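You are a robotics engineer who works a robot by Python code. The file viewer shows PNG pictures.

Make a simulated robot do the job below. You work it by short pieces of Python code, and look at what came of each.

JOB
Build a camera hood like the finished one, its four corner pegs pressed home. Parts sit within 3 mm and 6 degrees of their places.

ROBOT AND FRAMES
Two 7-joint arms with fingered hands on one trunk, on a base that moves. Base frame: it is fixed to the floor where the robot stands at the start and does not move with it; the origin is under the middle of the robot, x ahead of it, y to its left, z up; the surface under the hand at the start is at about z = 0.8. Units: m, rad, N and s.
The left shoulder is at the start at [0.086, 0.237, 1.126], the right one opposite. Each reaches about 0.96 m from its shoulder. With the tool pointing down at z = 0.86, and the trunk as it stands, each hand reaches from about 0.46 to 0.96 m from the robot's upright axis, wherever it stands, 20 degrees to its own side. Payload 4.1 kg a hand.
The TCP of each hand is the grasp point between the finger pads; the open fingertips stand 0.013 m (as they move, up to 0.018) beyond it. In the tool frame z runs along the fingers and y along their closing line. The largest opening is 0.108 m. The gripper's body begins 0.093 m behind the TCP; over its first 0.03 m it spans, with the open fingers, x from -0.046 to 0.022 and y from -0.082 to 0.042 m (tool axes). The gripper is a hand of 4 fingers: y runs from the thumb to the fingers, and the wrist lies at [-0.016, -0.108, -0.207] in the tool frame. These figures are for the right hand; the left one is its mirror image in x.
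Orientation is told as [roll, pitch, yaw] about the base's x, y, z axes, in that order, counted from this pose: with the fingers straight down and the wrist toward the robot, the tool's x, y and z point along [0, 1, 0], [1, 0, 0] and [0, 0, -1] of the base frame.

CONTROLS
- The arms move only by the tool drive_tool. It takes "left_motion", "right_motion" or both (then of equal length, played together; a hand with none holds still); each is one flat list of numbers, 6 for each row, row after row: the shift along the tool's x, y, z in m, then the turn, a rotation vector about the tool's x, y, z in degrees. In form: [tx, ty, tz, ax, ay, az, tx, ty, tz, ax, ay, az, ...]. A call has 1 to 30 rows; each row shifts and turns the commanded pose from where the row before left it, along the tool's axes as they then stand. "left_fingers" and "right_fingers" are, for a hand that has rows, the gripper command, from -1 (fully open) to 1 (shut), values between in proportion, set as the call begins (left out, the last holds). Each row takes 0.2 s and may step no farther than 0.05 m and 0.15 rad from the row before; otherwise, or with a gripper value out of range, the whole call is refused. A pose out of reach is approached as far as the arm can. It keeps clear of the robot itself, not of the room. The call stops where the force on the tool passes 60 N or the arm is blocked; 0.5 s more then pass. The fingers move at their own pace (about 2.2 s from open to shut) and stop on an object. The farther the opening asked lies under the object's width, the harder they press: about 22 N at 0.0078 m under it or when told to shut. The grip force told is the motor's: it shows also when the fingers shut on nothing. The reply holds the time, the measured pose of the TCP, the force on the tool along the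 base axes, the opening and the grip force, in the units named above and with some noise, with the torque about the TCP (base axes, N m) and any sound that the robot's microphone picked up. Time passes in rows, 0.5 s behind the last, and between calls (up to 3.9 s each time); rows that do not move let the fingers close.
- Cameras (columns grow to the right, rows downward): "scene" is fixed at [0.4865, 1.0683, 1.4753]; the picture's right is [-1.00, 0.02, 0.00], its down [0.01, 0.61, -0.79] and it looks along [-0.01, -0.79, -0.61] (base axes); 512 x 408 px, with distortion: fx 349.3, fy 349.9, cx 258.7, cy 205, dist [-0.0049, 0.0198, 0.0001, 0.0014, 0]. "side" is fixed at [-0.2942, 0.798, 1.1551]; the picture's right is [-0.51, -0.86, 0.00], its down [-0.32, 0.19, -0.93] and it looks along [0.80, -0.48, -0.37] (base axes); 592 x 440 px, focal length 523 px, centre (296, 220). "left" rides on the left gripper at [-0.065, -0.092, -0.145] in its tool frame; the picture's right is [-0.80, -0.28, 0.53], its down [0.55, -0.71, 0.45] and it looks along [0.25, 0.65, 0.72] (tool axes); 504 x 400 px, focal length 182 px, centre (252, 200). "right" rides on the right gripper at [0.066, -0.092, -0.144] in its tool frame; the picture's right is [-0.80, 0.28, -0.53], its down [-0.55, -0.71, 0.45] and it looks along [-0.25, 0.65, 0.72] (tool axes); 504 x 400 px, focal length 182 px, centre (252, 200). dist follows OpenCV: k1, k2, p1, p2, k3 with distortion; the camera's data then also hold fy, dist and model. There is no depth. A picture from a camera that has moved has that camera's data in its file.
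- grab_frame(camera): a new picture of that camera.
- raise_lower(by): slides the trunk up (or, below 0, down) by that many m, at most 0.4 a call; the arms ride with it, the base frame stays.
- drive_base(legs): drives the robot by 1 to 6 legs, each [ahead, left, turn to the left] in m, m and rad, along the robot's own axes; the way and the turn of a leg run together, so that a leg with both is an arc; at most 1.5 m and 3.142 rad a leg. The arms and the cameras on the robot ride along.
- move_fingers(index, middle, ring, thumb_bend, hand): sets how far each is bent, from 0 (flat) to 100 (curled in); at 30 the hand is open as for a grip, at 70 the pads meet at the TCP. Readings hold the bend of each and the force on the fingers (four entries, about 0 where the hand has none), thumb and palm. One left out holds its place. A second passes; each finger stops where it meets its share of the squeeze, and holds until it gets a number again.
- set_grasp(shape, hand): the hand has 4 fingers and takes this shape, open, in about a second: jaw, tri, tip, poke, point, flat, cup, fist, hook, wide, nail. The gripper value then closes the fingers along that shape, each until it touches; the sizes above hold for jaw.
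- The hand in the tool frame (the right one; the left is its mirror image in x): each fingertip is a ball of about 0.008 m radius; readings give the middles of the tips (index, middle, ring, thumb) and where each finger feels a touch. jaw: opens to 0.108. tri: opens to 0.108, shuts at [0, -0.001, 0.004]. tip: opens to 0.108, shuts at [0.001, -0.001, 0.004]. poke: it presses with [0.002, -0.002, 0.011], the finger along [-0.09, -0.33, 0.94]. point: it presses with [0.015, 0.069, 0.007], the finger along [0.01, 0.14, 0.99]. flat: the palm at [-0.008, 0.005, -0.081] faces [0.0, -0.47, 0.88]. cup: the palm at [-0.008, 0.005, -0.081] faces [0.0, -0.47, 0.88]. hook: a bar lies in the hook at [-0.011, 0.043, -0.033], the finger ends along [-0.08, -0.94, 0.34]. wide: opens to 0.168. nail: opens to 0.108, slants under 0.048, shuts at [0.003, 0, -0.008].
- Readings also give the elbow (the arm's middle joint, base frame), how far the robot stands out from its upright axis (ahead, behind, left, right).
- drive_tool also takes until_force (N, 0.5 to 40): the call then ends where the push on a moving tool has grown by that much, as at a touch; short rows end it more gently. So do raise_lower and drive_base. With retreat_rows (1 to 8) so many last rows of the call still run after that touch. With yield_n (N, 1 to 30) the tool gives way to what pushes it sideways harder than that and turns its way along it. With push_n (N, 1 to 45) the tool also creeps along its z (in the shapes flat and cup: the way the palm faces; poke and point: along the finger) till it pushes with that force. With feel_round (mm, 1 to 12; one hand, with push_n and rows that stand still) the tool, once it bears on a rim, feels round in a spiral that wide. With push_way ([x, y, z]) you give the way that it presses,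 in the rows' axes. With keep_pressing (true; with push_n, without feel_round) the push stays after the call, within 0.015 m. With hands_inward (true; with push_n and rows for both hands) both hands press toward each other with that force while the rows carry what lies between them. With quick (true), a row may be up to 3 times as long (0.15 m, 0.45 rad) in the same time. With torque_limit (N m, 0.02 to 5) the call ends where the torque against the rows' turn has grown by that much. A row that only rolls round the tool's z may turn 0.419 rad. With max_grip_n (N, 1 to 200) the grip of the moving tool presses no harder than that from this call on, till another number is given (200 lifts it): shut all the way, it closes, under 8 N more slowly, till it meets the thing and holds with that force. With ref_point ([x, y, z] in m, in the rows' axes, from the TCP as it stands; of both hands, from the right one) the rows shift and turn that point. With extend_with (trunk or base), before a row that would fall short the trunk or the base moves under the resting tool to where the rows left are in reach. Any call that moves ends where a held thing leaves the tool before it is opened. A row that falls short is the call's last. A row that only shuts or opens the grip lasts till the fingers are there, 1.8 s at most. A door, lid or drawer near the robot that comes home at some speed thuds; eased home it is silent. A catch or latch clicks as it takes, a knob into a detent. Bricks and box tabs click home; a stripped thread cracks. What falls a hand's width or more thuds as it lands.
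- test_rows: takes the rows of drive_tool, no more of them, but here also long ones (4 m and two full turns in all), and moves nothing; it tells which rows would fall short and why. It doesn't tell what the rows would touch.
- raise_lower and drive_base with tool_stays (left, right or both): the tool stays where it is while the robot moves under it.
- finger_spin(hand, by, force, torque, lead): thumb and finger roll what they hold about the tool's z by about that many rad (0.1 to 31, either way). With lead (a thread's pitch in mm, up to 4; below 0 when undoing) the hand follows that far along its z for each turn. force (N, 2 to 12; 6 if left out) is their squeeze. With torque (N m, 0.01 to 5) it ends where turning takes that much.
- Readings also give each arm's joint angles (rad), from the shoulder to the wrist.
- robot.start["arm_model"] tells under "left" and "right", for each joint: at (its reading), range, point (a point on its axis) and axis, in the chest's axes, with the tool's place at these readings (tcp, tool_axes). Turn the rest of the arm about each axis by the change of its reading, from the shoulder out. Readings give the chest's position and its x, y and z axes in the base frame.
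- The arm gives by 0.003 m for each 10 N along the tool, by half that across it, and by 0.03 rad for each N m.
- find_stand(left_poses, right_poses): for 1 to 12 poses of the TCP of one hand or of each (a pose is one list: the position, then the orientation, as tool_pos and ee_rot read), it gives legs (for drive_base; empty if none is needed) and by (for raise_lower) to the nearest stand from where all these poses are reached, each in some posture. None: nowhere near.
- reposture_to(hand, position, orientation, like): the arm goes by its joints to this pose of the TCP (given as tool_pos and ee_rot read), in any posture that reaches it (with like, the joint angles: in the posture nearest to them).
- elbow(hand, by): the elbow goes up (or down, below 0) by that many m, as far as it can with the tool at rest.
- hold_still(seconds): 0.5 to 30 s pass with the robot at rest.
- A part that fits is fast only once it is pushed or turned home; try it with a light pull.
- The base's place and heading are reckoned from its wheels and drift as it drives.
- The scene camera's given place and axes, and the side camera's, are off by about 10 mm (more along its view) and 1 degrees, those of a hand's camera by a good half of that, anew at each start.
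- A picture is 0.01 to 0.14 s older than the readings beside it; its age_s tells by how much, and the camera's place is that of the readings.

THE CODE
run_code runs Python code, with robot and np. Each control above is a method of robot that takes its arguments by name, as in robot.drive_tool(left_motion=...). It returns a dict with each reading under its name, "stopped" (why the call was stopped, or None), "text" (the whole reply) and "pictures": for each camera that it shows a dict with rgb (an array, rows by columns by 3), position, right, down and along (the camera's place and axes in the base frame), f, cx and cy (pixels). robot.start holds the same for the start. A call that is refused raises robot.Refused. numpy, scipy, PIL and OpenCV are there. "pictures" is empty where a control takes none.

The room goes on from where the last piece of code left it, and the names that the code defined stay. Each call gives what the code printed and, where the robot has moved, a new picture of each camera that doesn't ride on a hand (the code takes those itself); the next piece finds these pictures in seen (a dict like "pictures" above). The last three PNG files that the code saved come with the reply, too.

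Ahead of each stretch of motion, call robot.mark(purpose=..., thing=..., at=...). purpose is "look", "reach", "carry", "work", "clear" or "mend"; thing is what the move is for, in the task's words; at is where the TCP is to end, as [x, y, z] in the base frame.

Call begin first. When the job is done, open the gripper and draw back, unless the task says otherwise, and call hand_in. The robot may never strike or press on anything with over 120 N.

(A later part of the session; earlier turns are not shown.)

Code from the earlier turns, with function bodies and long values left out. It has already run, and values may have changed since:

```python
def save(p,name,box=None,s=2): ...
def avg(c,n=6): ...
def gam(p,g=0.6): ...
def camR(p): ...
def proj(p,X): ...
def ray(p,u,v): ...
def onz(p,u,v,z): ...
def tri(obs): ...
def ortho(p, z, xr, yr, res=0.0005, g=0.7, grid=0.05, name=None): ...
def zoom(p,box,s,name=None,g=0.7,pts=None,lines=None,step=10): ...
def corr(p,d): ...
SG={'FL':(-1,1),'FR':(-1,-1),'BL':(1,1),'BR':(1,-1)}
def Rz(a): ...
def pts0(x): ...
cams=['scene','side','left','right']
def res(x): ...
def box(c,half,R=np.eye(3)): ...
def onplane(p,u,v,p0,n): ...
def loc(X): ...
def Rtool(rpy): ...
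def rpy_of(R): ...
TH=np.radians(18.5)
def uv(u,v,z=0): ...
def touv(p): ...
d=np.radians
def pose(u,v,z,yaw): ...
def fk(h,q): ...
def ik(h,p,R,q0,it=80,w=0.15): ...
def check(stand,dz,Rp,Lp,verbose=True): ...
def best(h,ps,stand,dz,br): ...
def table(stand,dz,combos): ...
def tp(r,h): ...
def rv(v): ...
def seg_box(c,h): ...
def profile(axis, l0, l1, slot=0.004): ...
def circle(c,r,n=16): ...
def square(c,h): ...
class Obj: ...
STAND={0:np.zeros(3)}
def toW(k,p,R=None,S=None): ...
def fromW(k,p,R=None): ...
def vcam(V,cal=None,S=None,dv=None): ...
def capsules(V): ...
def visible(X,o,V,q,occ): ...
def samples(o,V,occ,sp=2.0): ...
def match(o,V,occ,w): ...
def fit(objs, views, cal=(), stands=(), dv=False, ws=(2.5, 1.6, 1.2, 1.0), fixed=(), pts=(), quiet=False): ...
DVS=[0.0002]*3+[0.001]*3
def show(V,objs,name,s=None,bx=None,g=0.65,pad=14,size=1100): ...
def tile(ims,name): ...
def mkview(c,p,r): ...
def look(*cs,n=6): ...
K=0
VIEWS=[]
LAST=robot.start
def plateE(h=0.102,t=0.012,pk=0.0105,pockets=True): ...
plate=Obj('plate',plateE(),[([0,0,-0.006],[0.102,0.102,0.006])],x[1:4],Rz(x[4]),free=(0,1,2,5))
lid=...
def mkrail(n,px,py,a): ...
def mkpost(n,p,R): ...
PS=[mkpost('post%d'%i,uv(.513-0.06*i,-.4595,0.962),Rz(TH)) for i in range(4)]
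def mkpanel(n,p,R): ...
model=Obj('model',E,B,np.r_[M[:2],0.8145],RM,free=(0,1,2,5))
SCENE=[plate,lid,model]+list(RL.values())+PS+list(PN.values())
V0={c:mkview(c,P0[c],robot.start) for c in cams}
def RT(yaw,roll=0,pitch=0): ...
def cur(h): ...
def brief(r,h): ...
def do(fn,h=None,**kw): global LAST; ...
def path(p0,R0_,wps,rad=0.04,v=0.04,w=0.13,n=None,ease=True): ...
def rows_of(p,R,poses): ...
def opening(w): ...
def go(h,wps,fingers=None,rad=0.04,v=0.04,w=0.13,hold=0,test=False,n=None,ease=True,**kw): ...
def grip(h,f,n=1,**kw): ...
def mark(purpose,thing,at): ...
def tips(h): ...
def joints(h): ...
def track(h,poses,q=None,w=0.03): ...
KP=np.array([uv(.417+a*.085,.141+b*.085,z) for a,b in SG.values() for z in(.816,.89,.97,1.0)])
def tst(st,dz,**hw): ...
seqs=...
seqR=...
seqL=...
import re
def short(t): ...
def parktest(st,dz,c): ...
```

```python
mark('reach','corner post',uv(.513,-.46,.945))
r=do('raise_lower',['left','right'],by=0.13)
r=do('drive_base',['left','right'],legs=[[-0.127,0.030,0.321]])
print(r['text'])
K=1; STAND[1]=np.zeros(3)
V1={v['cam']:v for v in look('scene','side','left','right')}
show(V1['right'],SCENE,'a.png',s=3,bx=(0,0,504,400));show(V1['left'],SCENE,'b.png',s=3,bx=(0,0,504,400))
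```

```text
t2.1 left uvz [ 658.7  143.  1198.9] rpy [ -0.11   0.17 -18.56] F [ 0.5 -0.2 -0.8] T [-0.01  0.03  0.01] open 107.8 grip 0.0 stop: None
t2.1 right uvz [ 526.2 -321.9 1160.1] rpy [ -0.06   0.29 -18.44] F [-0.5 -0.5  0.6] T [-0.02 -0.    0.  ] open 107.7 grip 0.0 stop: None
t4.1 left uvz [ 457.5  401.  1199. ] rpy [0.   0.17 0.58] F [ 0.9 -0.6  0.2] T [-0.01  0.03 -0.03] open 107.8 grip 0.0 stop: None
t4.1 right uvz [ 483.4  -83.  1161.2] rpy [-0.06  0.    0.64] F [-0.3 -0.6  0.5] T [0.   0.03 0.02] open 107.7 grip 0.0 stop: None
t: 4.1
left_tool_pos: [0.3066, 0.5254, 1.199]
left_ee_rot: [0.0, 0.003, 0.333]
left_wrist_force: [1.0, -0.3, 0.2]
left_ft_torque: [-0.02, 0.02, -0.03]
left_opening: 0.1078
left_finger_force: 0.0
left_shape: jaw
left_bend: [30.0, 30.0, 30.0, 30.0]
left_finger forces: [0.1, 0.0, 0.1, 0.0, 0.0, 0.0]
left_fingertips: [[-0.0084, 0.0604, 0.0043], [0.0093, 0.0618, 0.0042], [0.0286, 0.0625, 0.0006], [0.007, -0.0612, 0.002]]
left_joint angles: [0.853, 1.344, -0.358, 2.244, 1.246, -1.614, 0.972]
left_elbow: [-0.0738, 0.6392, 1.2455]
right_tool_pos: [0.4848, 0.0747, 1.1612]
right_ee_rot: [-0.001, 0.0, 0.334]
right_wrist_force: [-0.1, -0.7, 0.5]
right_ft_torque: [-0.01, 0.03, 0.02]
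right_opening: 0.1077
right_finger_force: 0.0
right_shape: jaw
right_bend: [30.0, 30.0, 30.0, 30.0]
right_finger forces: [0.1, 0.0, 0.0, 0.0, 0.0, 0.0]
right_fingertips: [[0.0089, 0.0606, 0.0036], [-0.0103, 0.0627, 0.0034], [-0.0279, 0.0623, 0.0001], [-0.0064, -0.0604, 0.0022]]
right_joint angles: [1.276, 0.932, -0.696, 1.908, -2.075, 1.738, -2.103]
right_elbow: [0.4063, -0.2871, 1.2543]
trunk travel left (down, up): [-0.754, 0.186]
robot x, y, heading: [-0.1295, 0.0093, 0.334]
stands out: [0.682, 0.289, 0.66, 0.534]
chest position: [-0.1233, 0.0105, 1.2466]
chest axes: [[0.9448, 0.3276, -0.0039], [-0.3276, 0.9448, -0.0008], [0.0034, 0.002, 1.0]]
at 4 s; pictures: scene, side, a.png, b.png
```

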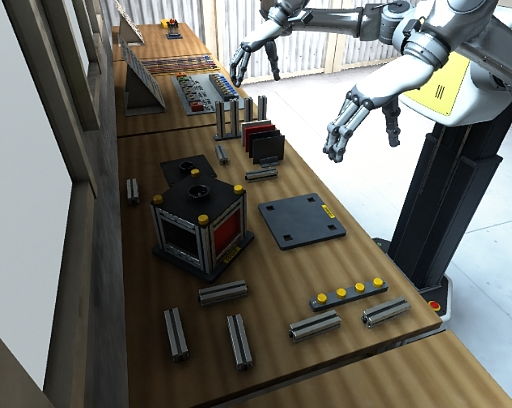

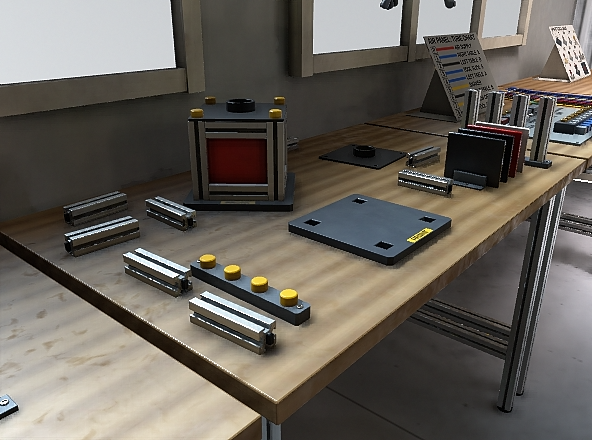

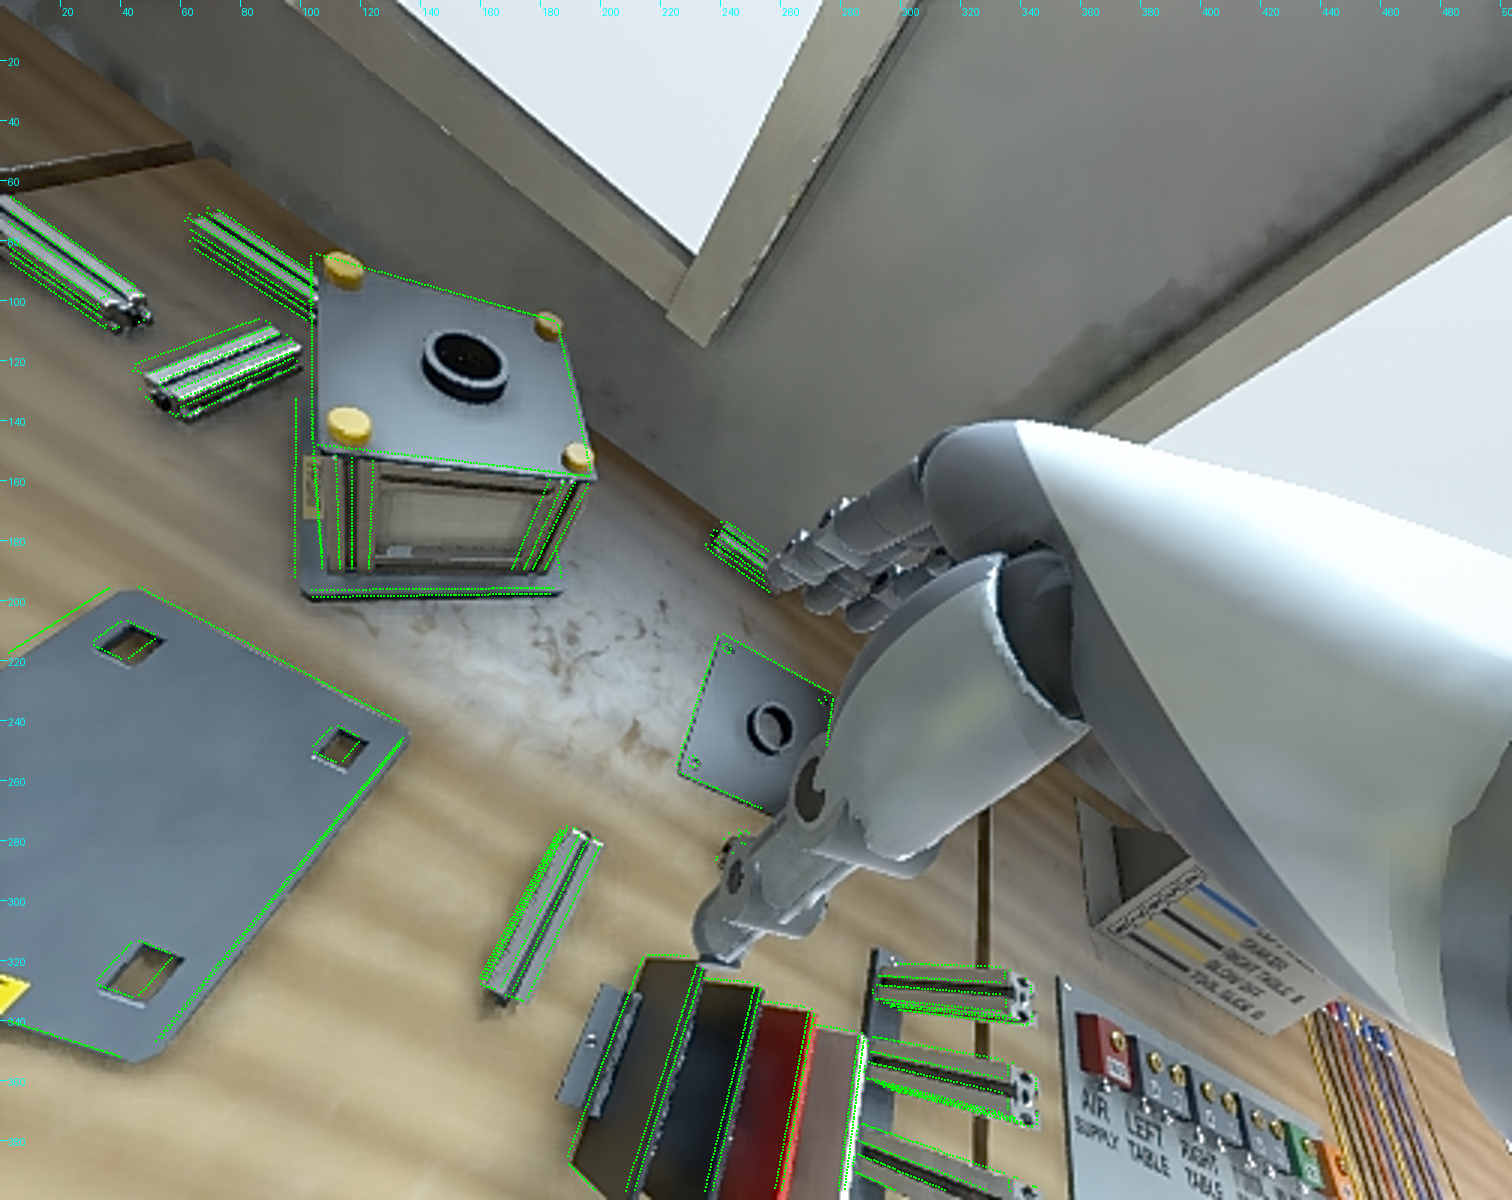

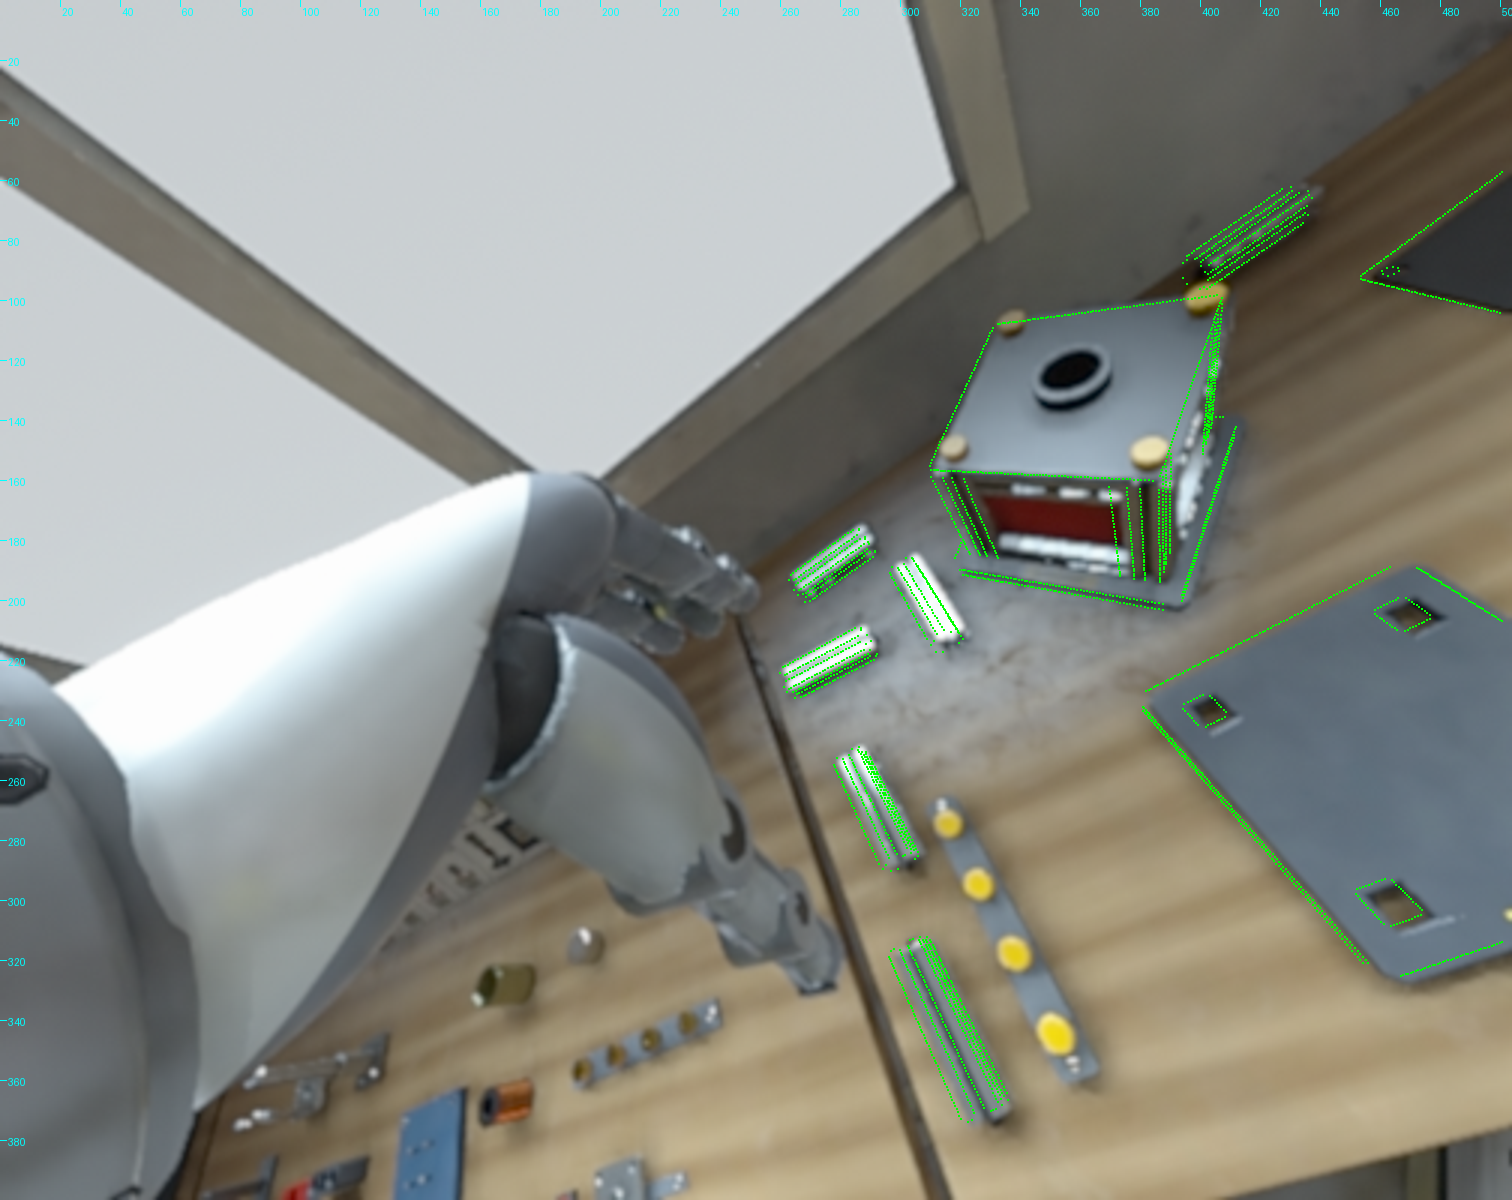

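```python
Ms=fit([],[V1['left'],V1['right']],stands=[1],fixed=[plate,lid,model],ws=(5,4,3,2,1.5))
Ms=fit([],[V1['left'],V1['right']],stands=[1],fixed=SCENE,ws=(1.5,1.2))
plate.E=np.array(plateE(t=0.015)); plate.B=[(np.array([0,0,-0.0075]),np.array([0.102,0.102,0.0075]))]
for o in PS: o.E=np.array(profile(2,-0.15,0)); o.p[2]=0.9595; o.R=Rz(TH)
Ms=fit(SCENE,VIEWS,cal=cams,stands=[1],dv=True,ws=(1.6,1.2,1.0))
show(V1['right'],[plate],'a.png',g=0.9);show(V1['right'],PS,'b.png');show(V1['side'],[plate],'c.png',g=0.9)
```

```text
rms px 0.64 n 1629
stand 1 [0.2689 5.481  0.8666] sd [0.1  0.12 0.52]
rms px 0.60 n 3825
stand 1 [-0.4136  5.1691  0.1963] sd [0.07 0.08 0.17]
rms px 0.40 n 17979
plate   uvz [417.6 140.1 816.5] rpy [0.   0.   0.22] sd [1.69 1.61 1.7  2.82]
lid     uvz [ 691.6 -250.3  805.9] rpy [0.   0.   5.29] sd [1.81 1.75 1.72 3.29]
model   uvz [712.  154.5 816.9] rpy [  0.     0.   -50.35] sd [1.72 1.64 1.71 2.77]
R1      uvz [825.8 413.3 815.8] rpy [ 0.    0.   92.38] sd [2.03 1.67 1.72 3.9 ]
R2      uvz [703.8 471.4 815.9] rpy [ 0.    0.   85.71] sd [2.05 1.6  1.72 3.72]
R3      uvz [704.8 341.6 816. ] rpy [ 0.    0.   -1.84] sd [1.89 1.61 1.71 4.27]
R4      uvz [538.  487.8 815.3] rpy [0.   0.   2.67] sd [2.01 1.62 1.72 3.64]
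R5      uvz [369.9 504.6 814.9] rpy [0.   0.   4.15] sd [1.96 1.75 1.72 3.43]
R6      uvz [ 451.9 -116.2  815.4] rpy [ 0.    0.   -0.18] sd [1.76 1.58 1.71 4.12]
R7      uvz [ 552.9 -301.4  815.9] rpy [ 0.    0.   86.79] sd [1.9  1.65 1.73 4.44]
R8      uvz [ 886.7 -149.3  815.5] rpy [ 0.    0.   90.27] sd [1.72 1.96 1.74 5.48]
post0   uvz [ 513.9 -460.   960.4] rpy [0.   0.   1.12] sd [ 2.16  1.74  1.78 12.59]
post1   uvz [ 453.5 -460.3  960.6] rpy [ 0.    0.   -0.03] sd [2.17 1.68 1.77 9.24]
post2   uvz [ 393.2 -460.1  961.1] rpy [0.   0.   0.04] sd [2.2  1.64 1.75 7.79]
post3   uvz [ 334.1 -459.5  961.9] rpy [0.   0.   4.34] sd [ 2.24  1.66  1.75 12.17]
k1      uvz [ 392.1 -212.1  904.6] rpy [0.   0.   0.29] sd [1.86 1.59 1.72 4.97]
k2      uvz [ 391.9 -259.3  905.1] rpy [0.   0.   0.21] sd [1.92 1.59 1.73 6.1 ]
red     uvz [ 392.2 -307.3  905.2] rpy [ 0.    0.   -0.03] sd [1.98 1.6  1.73 6.63]
white   uvz [ 391.9 -355.8  904.7] rpy [ 0.    0.   -0.48] sd [2.04 1.62 1.74 7.7 ]
scene [ 1.4419 -4.9774 -9.4288 -1.9376  4.6335 17.3468] sd [2.84 1.8  1.72 0.76 2.15 1.74]
side [0.1659 2.1583 1.7194 2.4668 2.9527 4.0207] sd [2.98 1.69 1.83 0.6  2.48 1.13]
left [-3.2865 -3.4547 -1.3991 -2.0095  7.8921  2.8158] sd [1.63 1.6  1.81 1.79 1.64 2.06]
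right [ -3.3801   4.5003   2.2974  -1.464   -1.8118 -10.0956] sd [1.59 1.69 1.9  1.71 1.56 2.09]
stand 1 [0.3741 4.7394 2.3671] sd [0.76 0.93 1.  ]
at 4 s; pictures: a.png, b.png, c.png
```

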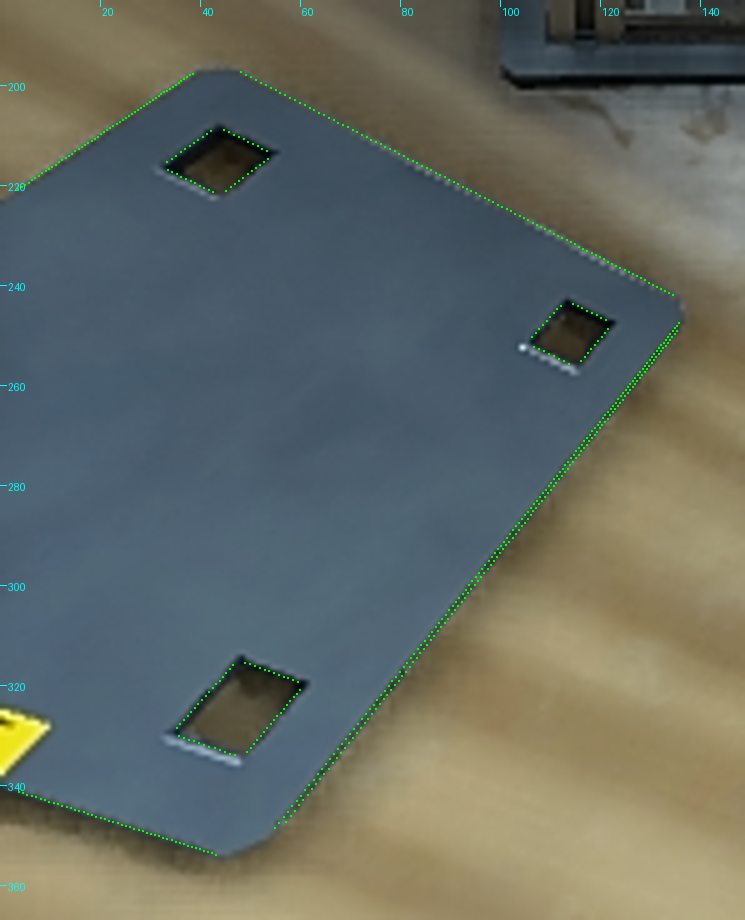

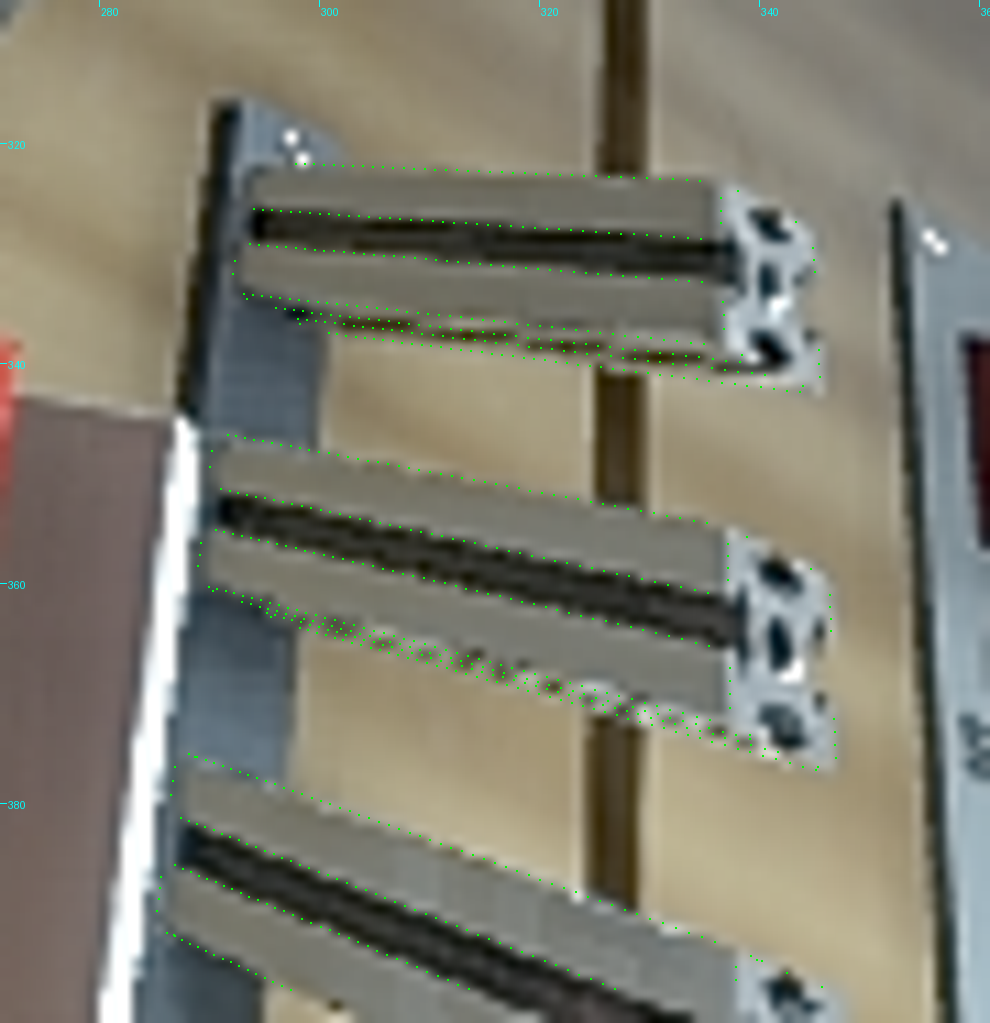

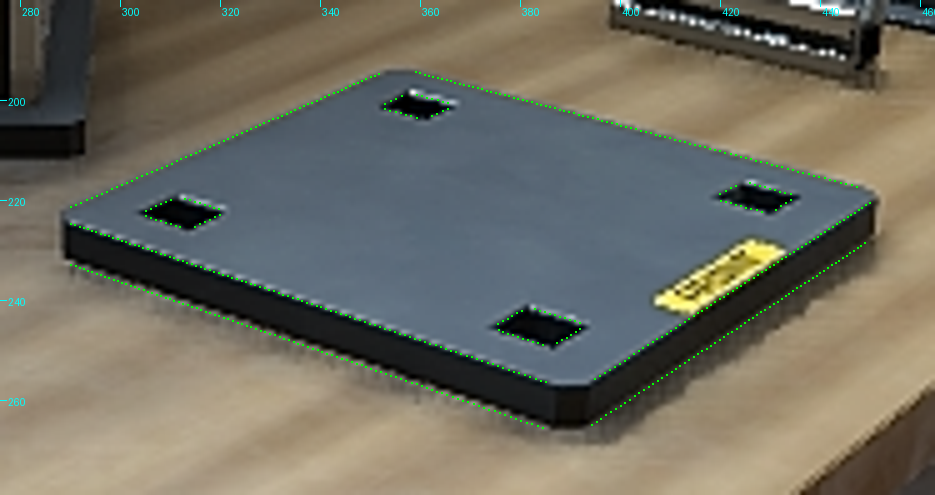

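```python
plate.E=np.array(plateE(t=0.0135,pk=0.011))
mark('reach','corner post',uv(.5137,-.46,.948))
r=do('set_grasp',None,shape='tri',hand='right'); tips('right')
r=go('right',[(uv(.5137,-.46,1.07),RT(-90)),(uv(.5137,-.46,0.995),None)],fingers=opening(0.052),rad=0.07)
tips('right');joints('right')
Va=look('right','side','scene')
show(Va[0],SCENE,'a.png',s=3,bx=(0,0,504,400));show(Va[1],PS,'b.png',bx=(440,20,580,180))
```

```text
[[9.9, 60.9, 3.8], [-10.3, 62.7, 3.4], [-27.3, -8.1, -56.4], [-6.4, -60.4, 2.2]] [0.0, 0.0, 0.1, 0.1, 0.1, 0.0] [30.0, 30.0, 93.0, 31.0]
t9.4 right uvz [ 511.9 -459.5  995. ] rpy [ -0.34   0.06 -90.04] F [0.2 0.3 0.2] T [-0.01 -0.02 -0.01] open 50.7 grip 0.0 stop: None
   > right joints allow a turn about the tool's z of: [4.712, -1.571]
[[9.2, 32.3, 3.9], [-9.3, 33.8, 3.8], [-26.7, -8.2, -60.1], [-2.5, -34.4, 3.6]] [0.0, 0.0, 0.0, 0.0, 0.1, 0.0] [51.0, 51.0, 95.0, 52.0]
right q [ 1.08   1.276 -1.04   1.435 -2.173  1.773 -1.227] marg [1.89 1.29 1.53 1.08 0.69 0.23 1.77] elbow [ 0.195 -0.499  1.255] chest [-0.1219, 0.0099, 1.2487] [-0.1294, 0.0093, 0.334]
at 9 s; pictures: scene, side, a.png, b.png
```

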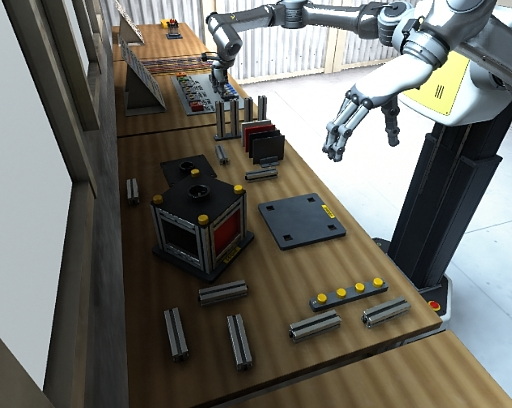

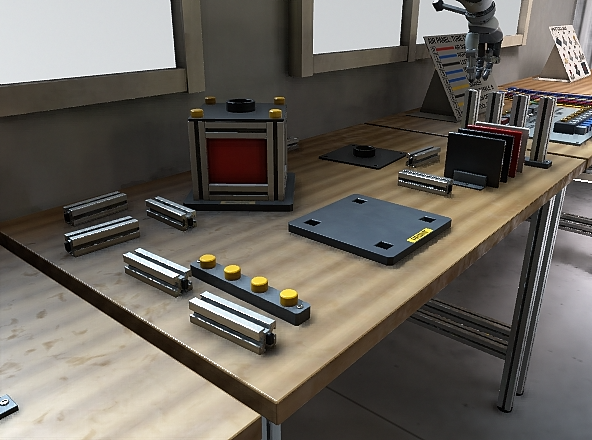

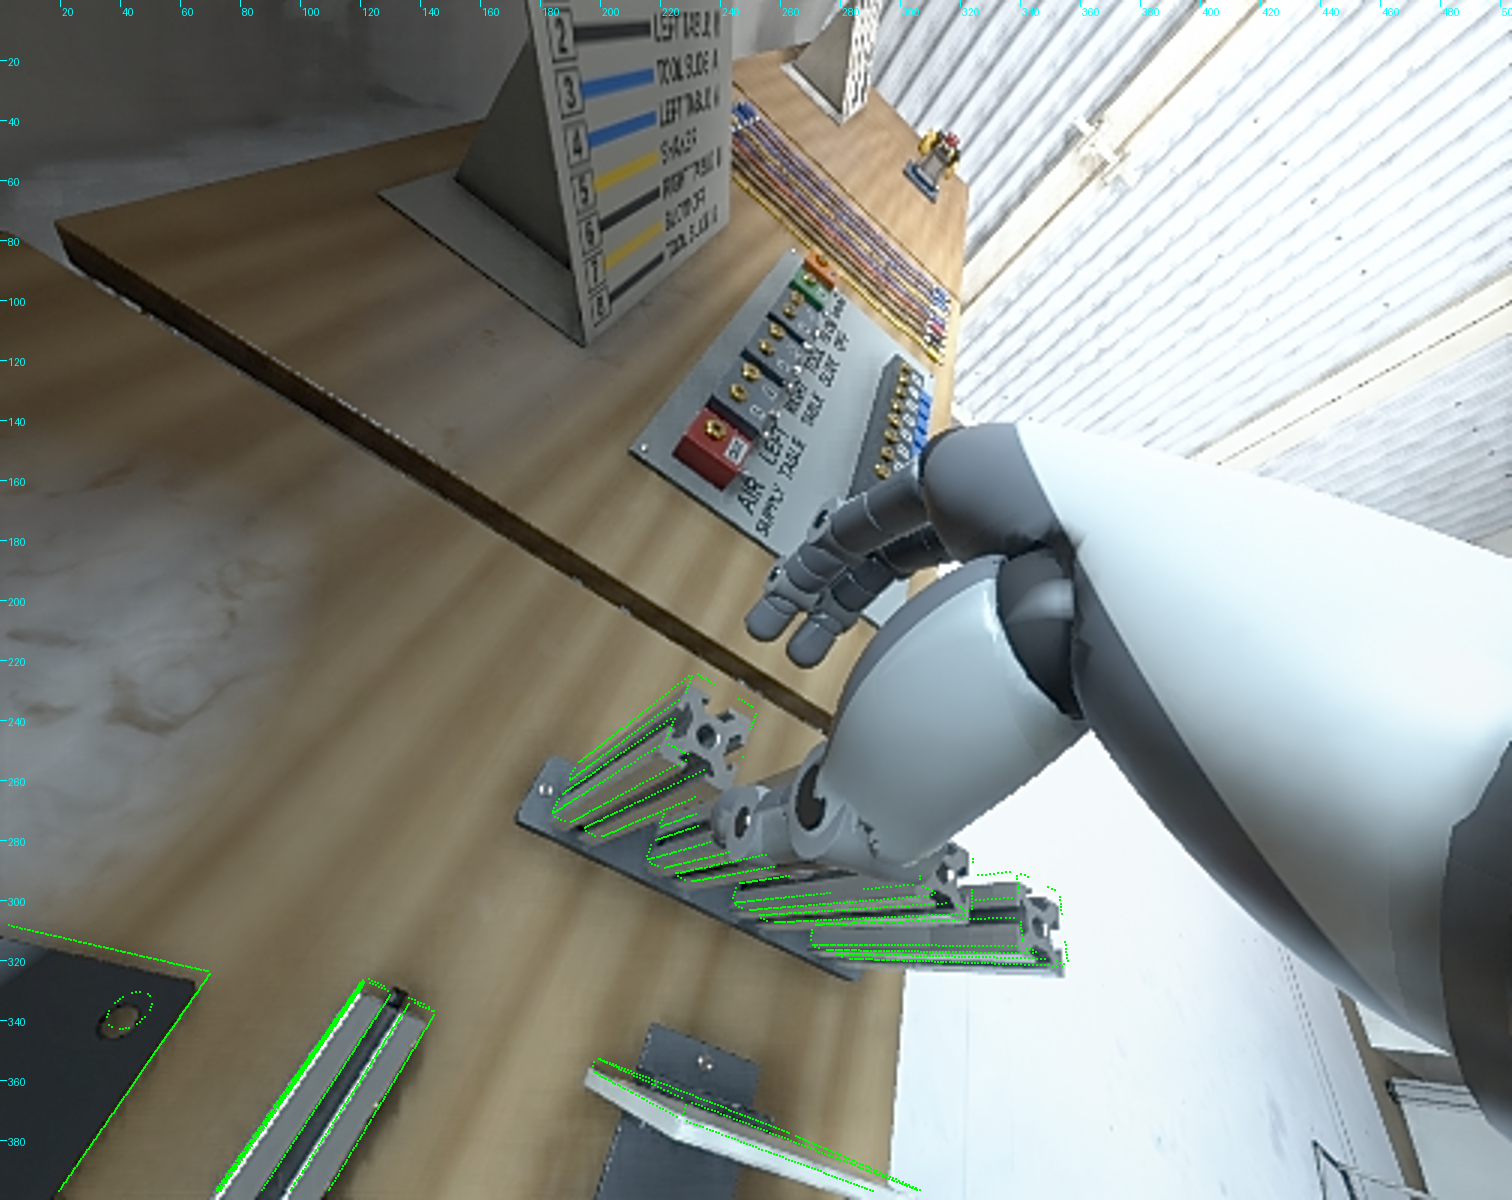

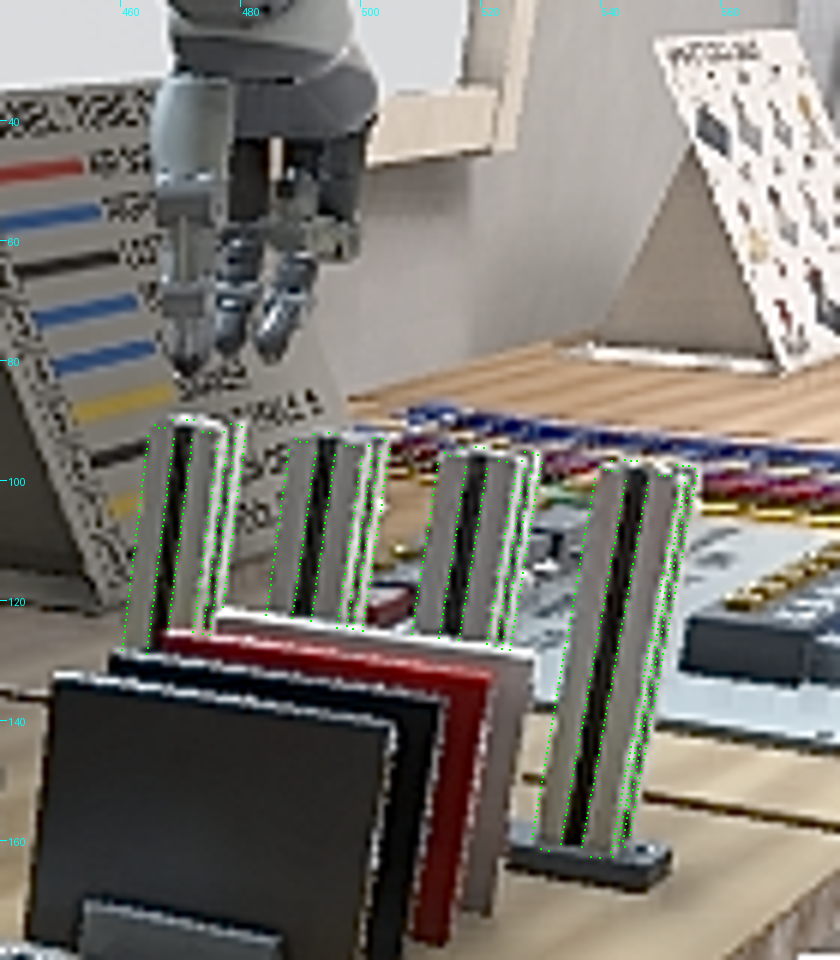

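```python
def presnap(V,objs=None,ws=(5,4,3,2,1.5,1.2),sig=[0.004]*3+[0.015]*3):
    global DVS
    old=DVS; DVS=sig
    fit([],[V],dv=True,fixed=[o for o in (objs or V['objs']) if not o.hand],ws=ws); DVS=old; print('dv',V['dv']*1000)
presnap(Va[0])
show(Va[0],SCENE,'a.png',s=4,bx=(0,180,380,400))
Ms=fit(SCENE,VIEWS,cal=cams,stands=[1],dv=True,ws=(1.6,1.2,1.0))
for V in VIEWS:
    if V['cam'] in('left','right'): print(V['cam'],V['dv']*1000)
show(Va[0],PS[:1],'b.png')
```

```text
rms px 0.54 n 1168
dv [ 2.5554 -3.2555  0.9375 -2.7555  1.2822 -1.4951]
rms px 0.39 n 25094
plate   uvz [419.2 141.3 816.3] rpy [0.   0.   0.29] sd [1.22 0.55 1.68 2.2 ]
lid     uvz [ 693.7 -249.   805.5] rpy [0.   0.   5.35] sd [0.76 0.76 1.7  2.62]
model   uvz [713.5 155.8 816.9] rpy [  0.     0.   -50.32] sd [1.42 0.65 1.69 2.15]
R1      uvz [827.1 414.5 815.6] rpy [ 0.    0.   92.45] sd [1.96 0.72 1.7  3.12]
R2      uvz [705.  472.4 815.7] rpy [ 0.    0.   85.78] sd [1.99 0.6  1.69 3.03]
R3      uvz [706.5 341.8 815.2] rpy [ 0.    0.   -1.61] sd [1.76 0.6  1.69 3.38]
R4      uvz [539.1 488.8 815.2] rpy [0.  0.  2.7] sd [1.93 0.59 1.69 2.89]
R5      uvz [370.9 505.5 814.8] rpy [0.   0.   4.15] sd [1.86 0.76 1.7  2.72]
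R6      uvz [ 453.8 -114.8  815. ] rpy [ 0.    0.   -0.12] sd [0.82 0.48 1.69 3.63]
R7      uvz [ 554.8 -299.8  815.6] rpy [ 0.    0.   86.87] sd [0.62 0.59 1.7  3.36]
R8      uvz [ 888.5 -147.8  815.3] rpy [ 0.    0.   90.22] sd [1.03 1.07 1.71 4.65]
post0   uvz [ 516.1 -458.   959.5] rpy [0.   0.   1.01] sd [0.52 0.6  1.72 7.52]
post1   uvz [ 455.8 -458.1  960.9] rpy [0.   0.   0.37] sd [0.52 0.55 1.71 7.73]
post2   uvz [ 395.6 -458.3  961.2] rpy [0.   0.   0.22] sd [0.51 0.5  1.71 6.5 ]
post3   uvz [ 336.5 -458.3  961.1] rpy [0.   0.   3.26] sd [0.53 0.48 1.71 8.42]
k1      uvz [ 394.2 -210.9  904.1] rpy [0.  0.  0.2] sd [0.66 0.46 1.69 4.39]
k2      uvz [ 394.  -258.1  904.6] rpy [0.   0.   0.17] sd [0.62 0.46 1.7  5.58]
red     uvz [ 394.3 -306.2  904.6] rpy [0.   0.   0.09] sd [0.58 0.48 1.7  6.13]
white   uvz [ 394.2 -354.6  904.1] rpy [ 0.    0.   -0.31] sd [0.54 0.48 1.7  3.41]
scene [  1.2417  -5.1451 -10.4327  -0.6854   5.5591  17.6001] sd [2.81 1.52 1.2  0.63 1.66 1.35]
side [-0.4905  2.4042  2.763   2.4037  4.3219  4.0314] sd [2.46 1.65 1.41 0.5  1.89 0.88]
left [-4.771  -2.8163  0.0119 -2.1195  8.5623  3.4884] sd [1.05 1.23 1.53 1.53 1.41 1.64]
right [-4.1956  2.4728  2.9612 -2.1666 -0.6043 -9.8552] sd [0.98 0.87 1.33 1.32 1.27 1.63]
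stand 1 [0.8817 3.9046 2.5282] sd [0.48 0.42 0.92]
left [-0.0379  0.0695 -0.1345 -0.0475 -0.7121 -1.337 ]
right [-0.0605  0.0561  0.2673 -0.4966 -0.6395  0.1196]
left [ 0.0203 -0.0799  0.1346 -0.0012  0.9087  1.417 ]
right [-0.0761  0.0729 -0.1118  0.6699  0.9362 -0.4623]
right [ 0.1211 -0.12   -0.1515 -0.223  -0.3106  0.1165]
at 9 s; pictures: a.png, b.png
```

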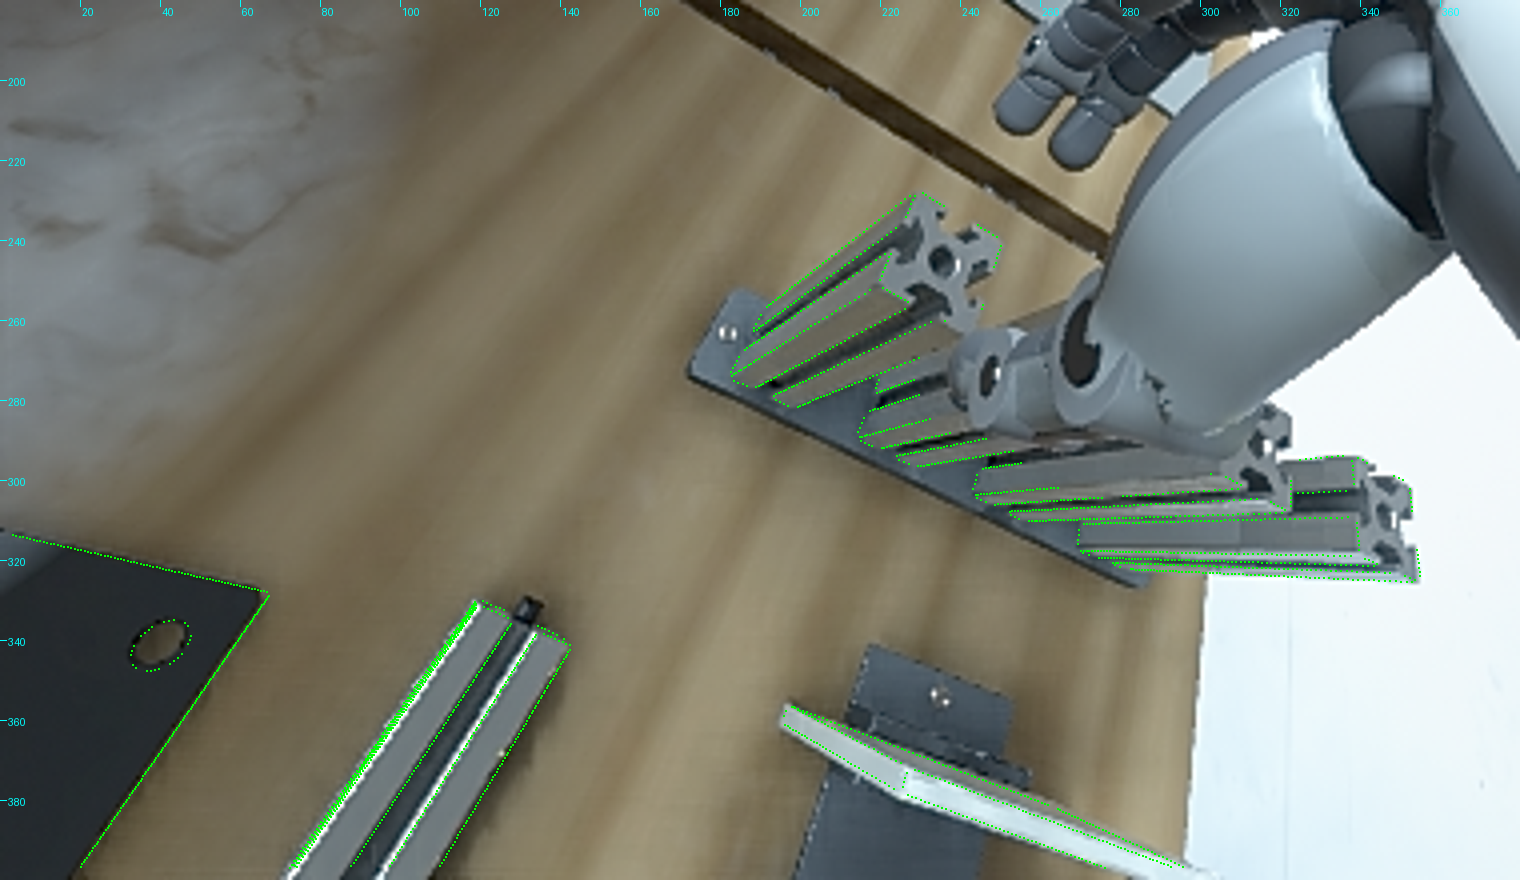

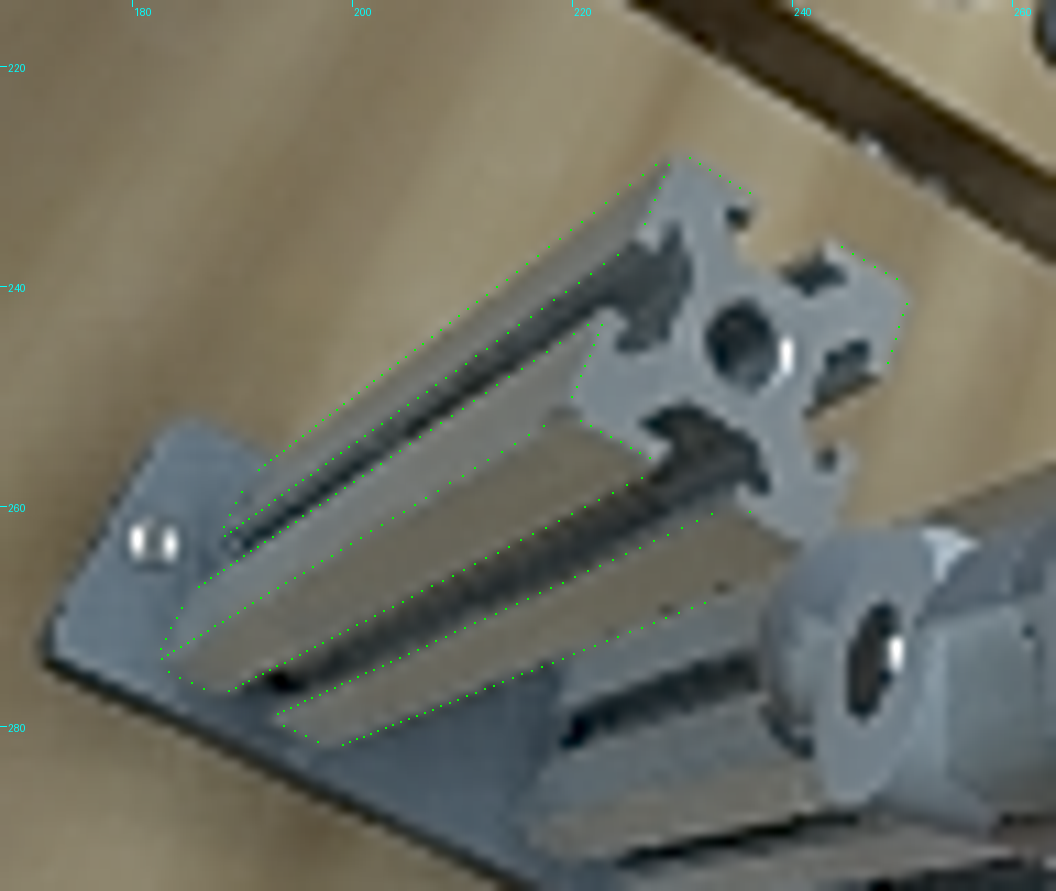

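```python
def tipview(V,h,name=None,bx=(215,185,300,295)):
    t,R=toW(V['stand'],*V['tool'][h]); q=vcam(V); L=[]
    for tip in V['tips'][h]:
        c=t+R@tip; a=c-q['position']; a/=np.linalg.norm(a); e1=np.cross(a,[0,0,1]);e1/=np.linalg.norm(e1);e2=np.cross(a,e1)
        L.append([c+0.008*(np.cos(x)*e1+np.sin(x)*e2) for x in np.linspace(0,6.283,30)])
    return zoom(q,bx,9,name,lines=L)
tipview(Va[0],'right','c.png')
o=PS[0]; tgt=o.p.copy(); tgt[2]=0.948; tgt+=RT(-89.5)@[0.0005,0.0007,0]
r=go('right',[(tgt,RT(-89.5))],v=0.015)
r=grip('right',1.0); tips('right')
Vb=look('right','side')
show(Vb[0],PS[:1],'a.png');show(Vb[1],PS,'b.png',bx=(440,40,580,180))
```

```text
t10.9 right uvz [ 517.3 -458.6  947.2] rpy [  0.11  -0.   -89.63] F [0.1 1.5 0.2] T [ 0.    0.01 -0.02] open 50.7 grip 0.1 stop: None
   > right joints allow a turn about the tool's z of: [1.745, -1.571]
t12.8 right uvz [ 517.5 -458.3  946.9] rpy [  0.11   0.   -89.52] F [-0.5  0.7 -0.2] T [ 0.01 -0.04  0.03] open 23.6 grip 15.0 stop: None
   > right joints allow a turn about the tool's z of: [1.745, -1.571]
[[9.1, 17.0, 3.2], [-9.5, 17.2, 2.6], [-27.4, -8.3, -65.3], [0.2, -17.5, 1.9]] [6.4, 5.0, 0.1, 0.0, 31.1, 0.0] [63.0, 63.0, 98.0, 61.0]
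at 13 s; pictures: scene, side, c.png, a.png, b.png
```

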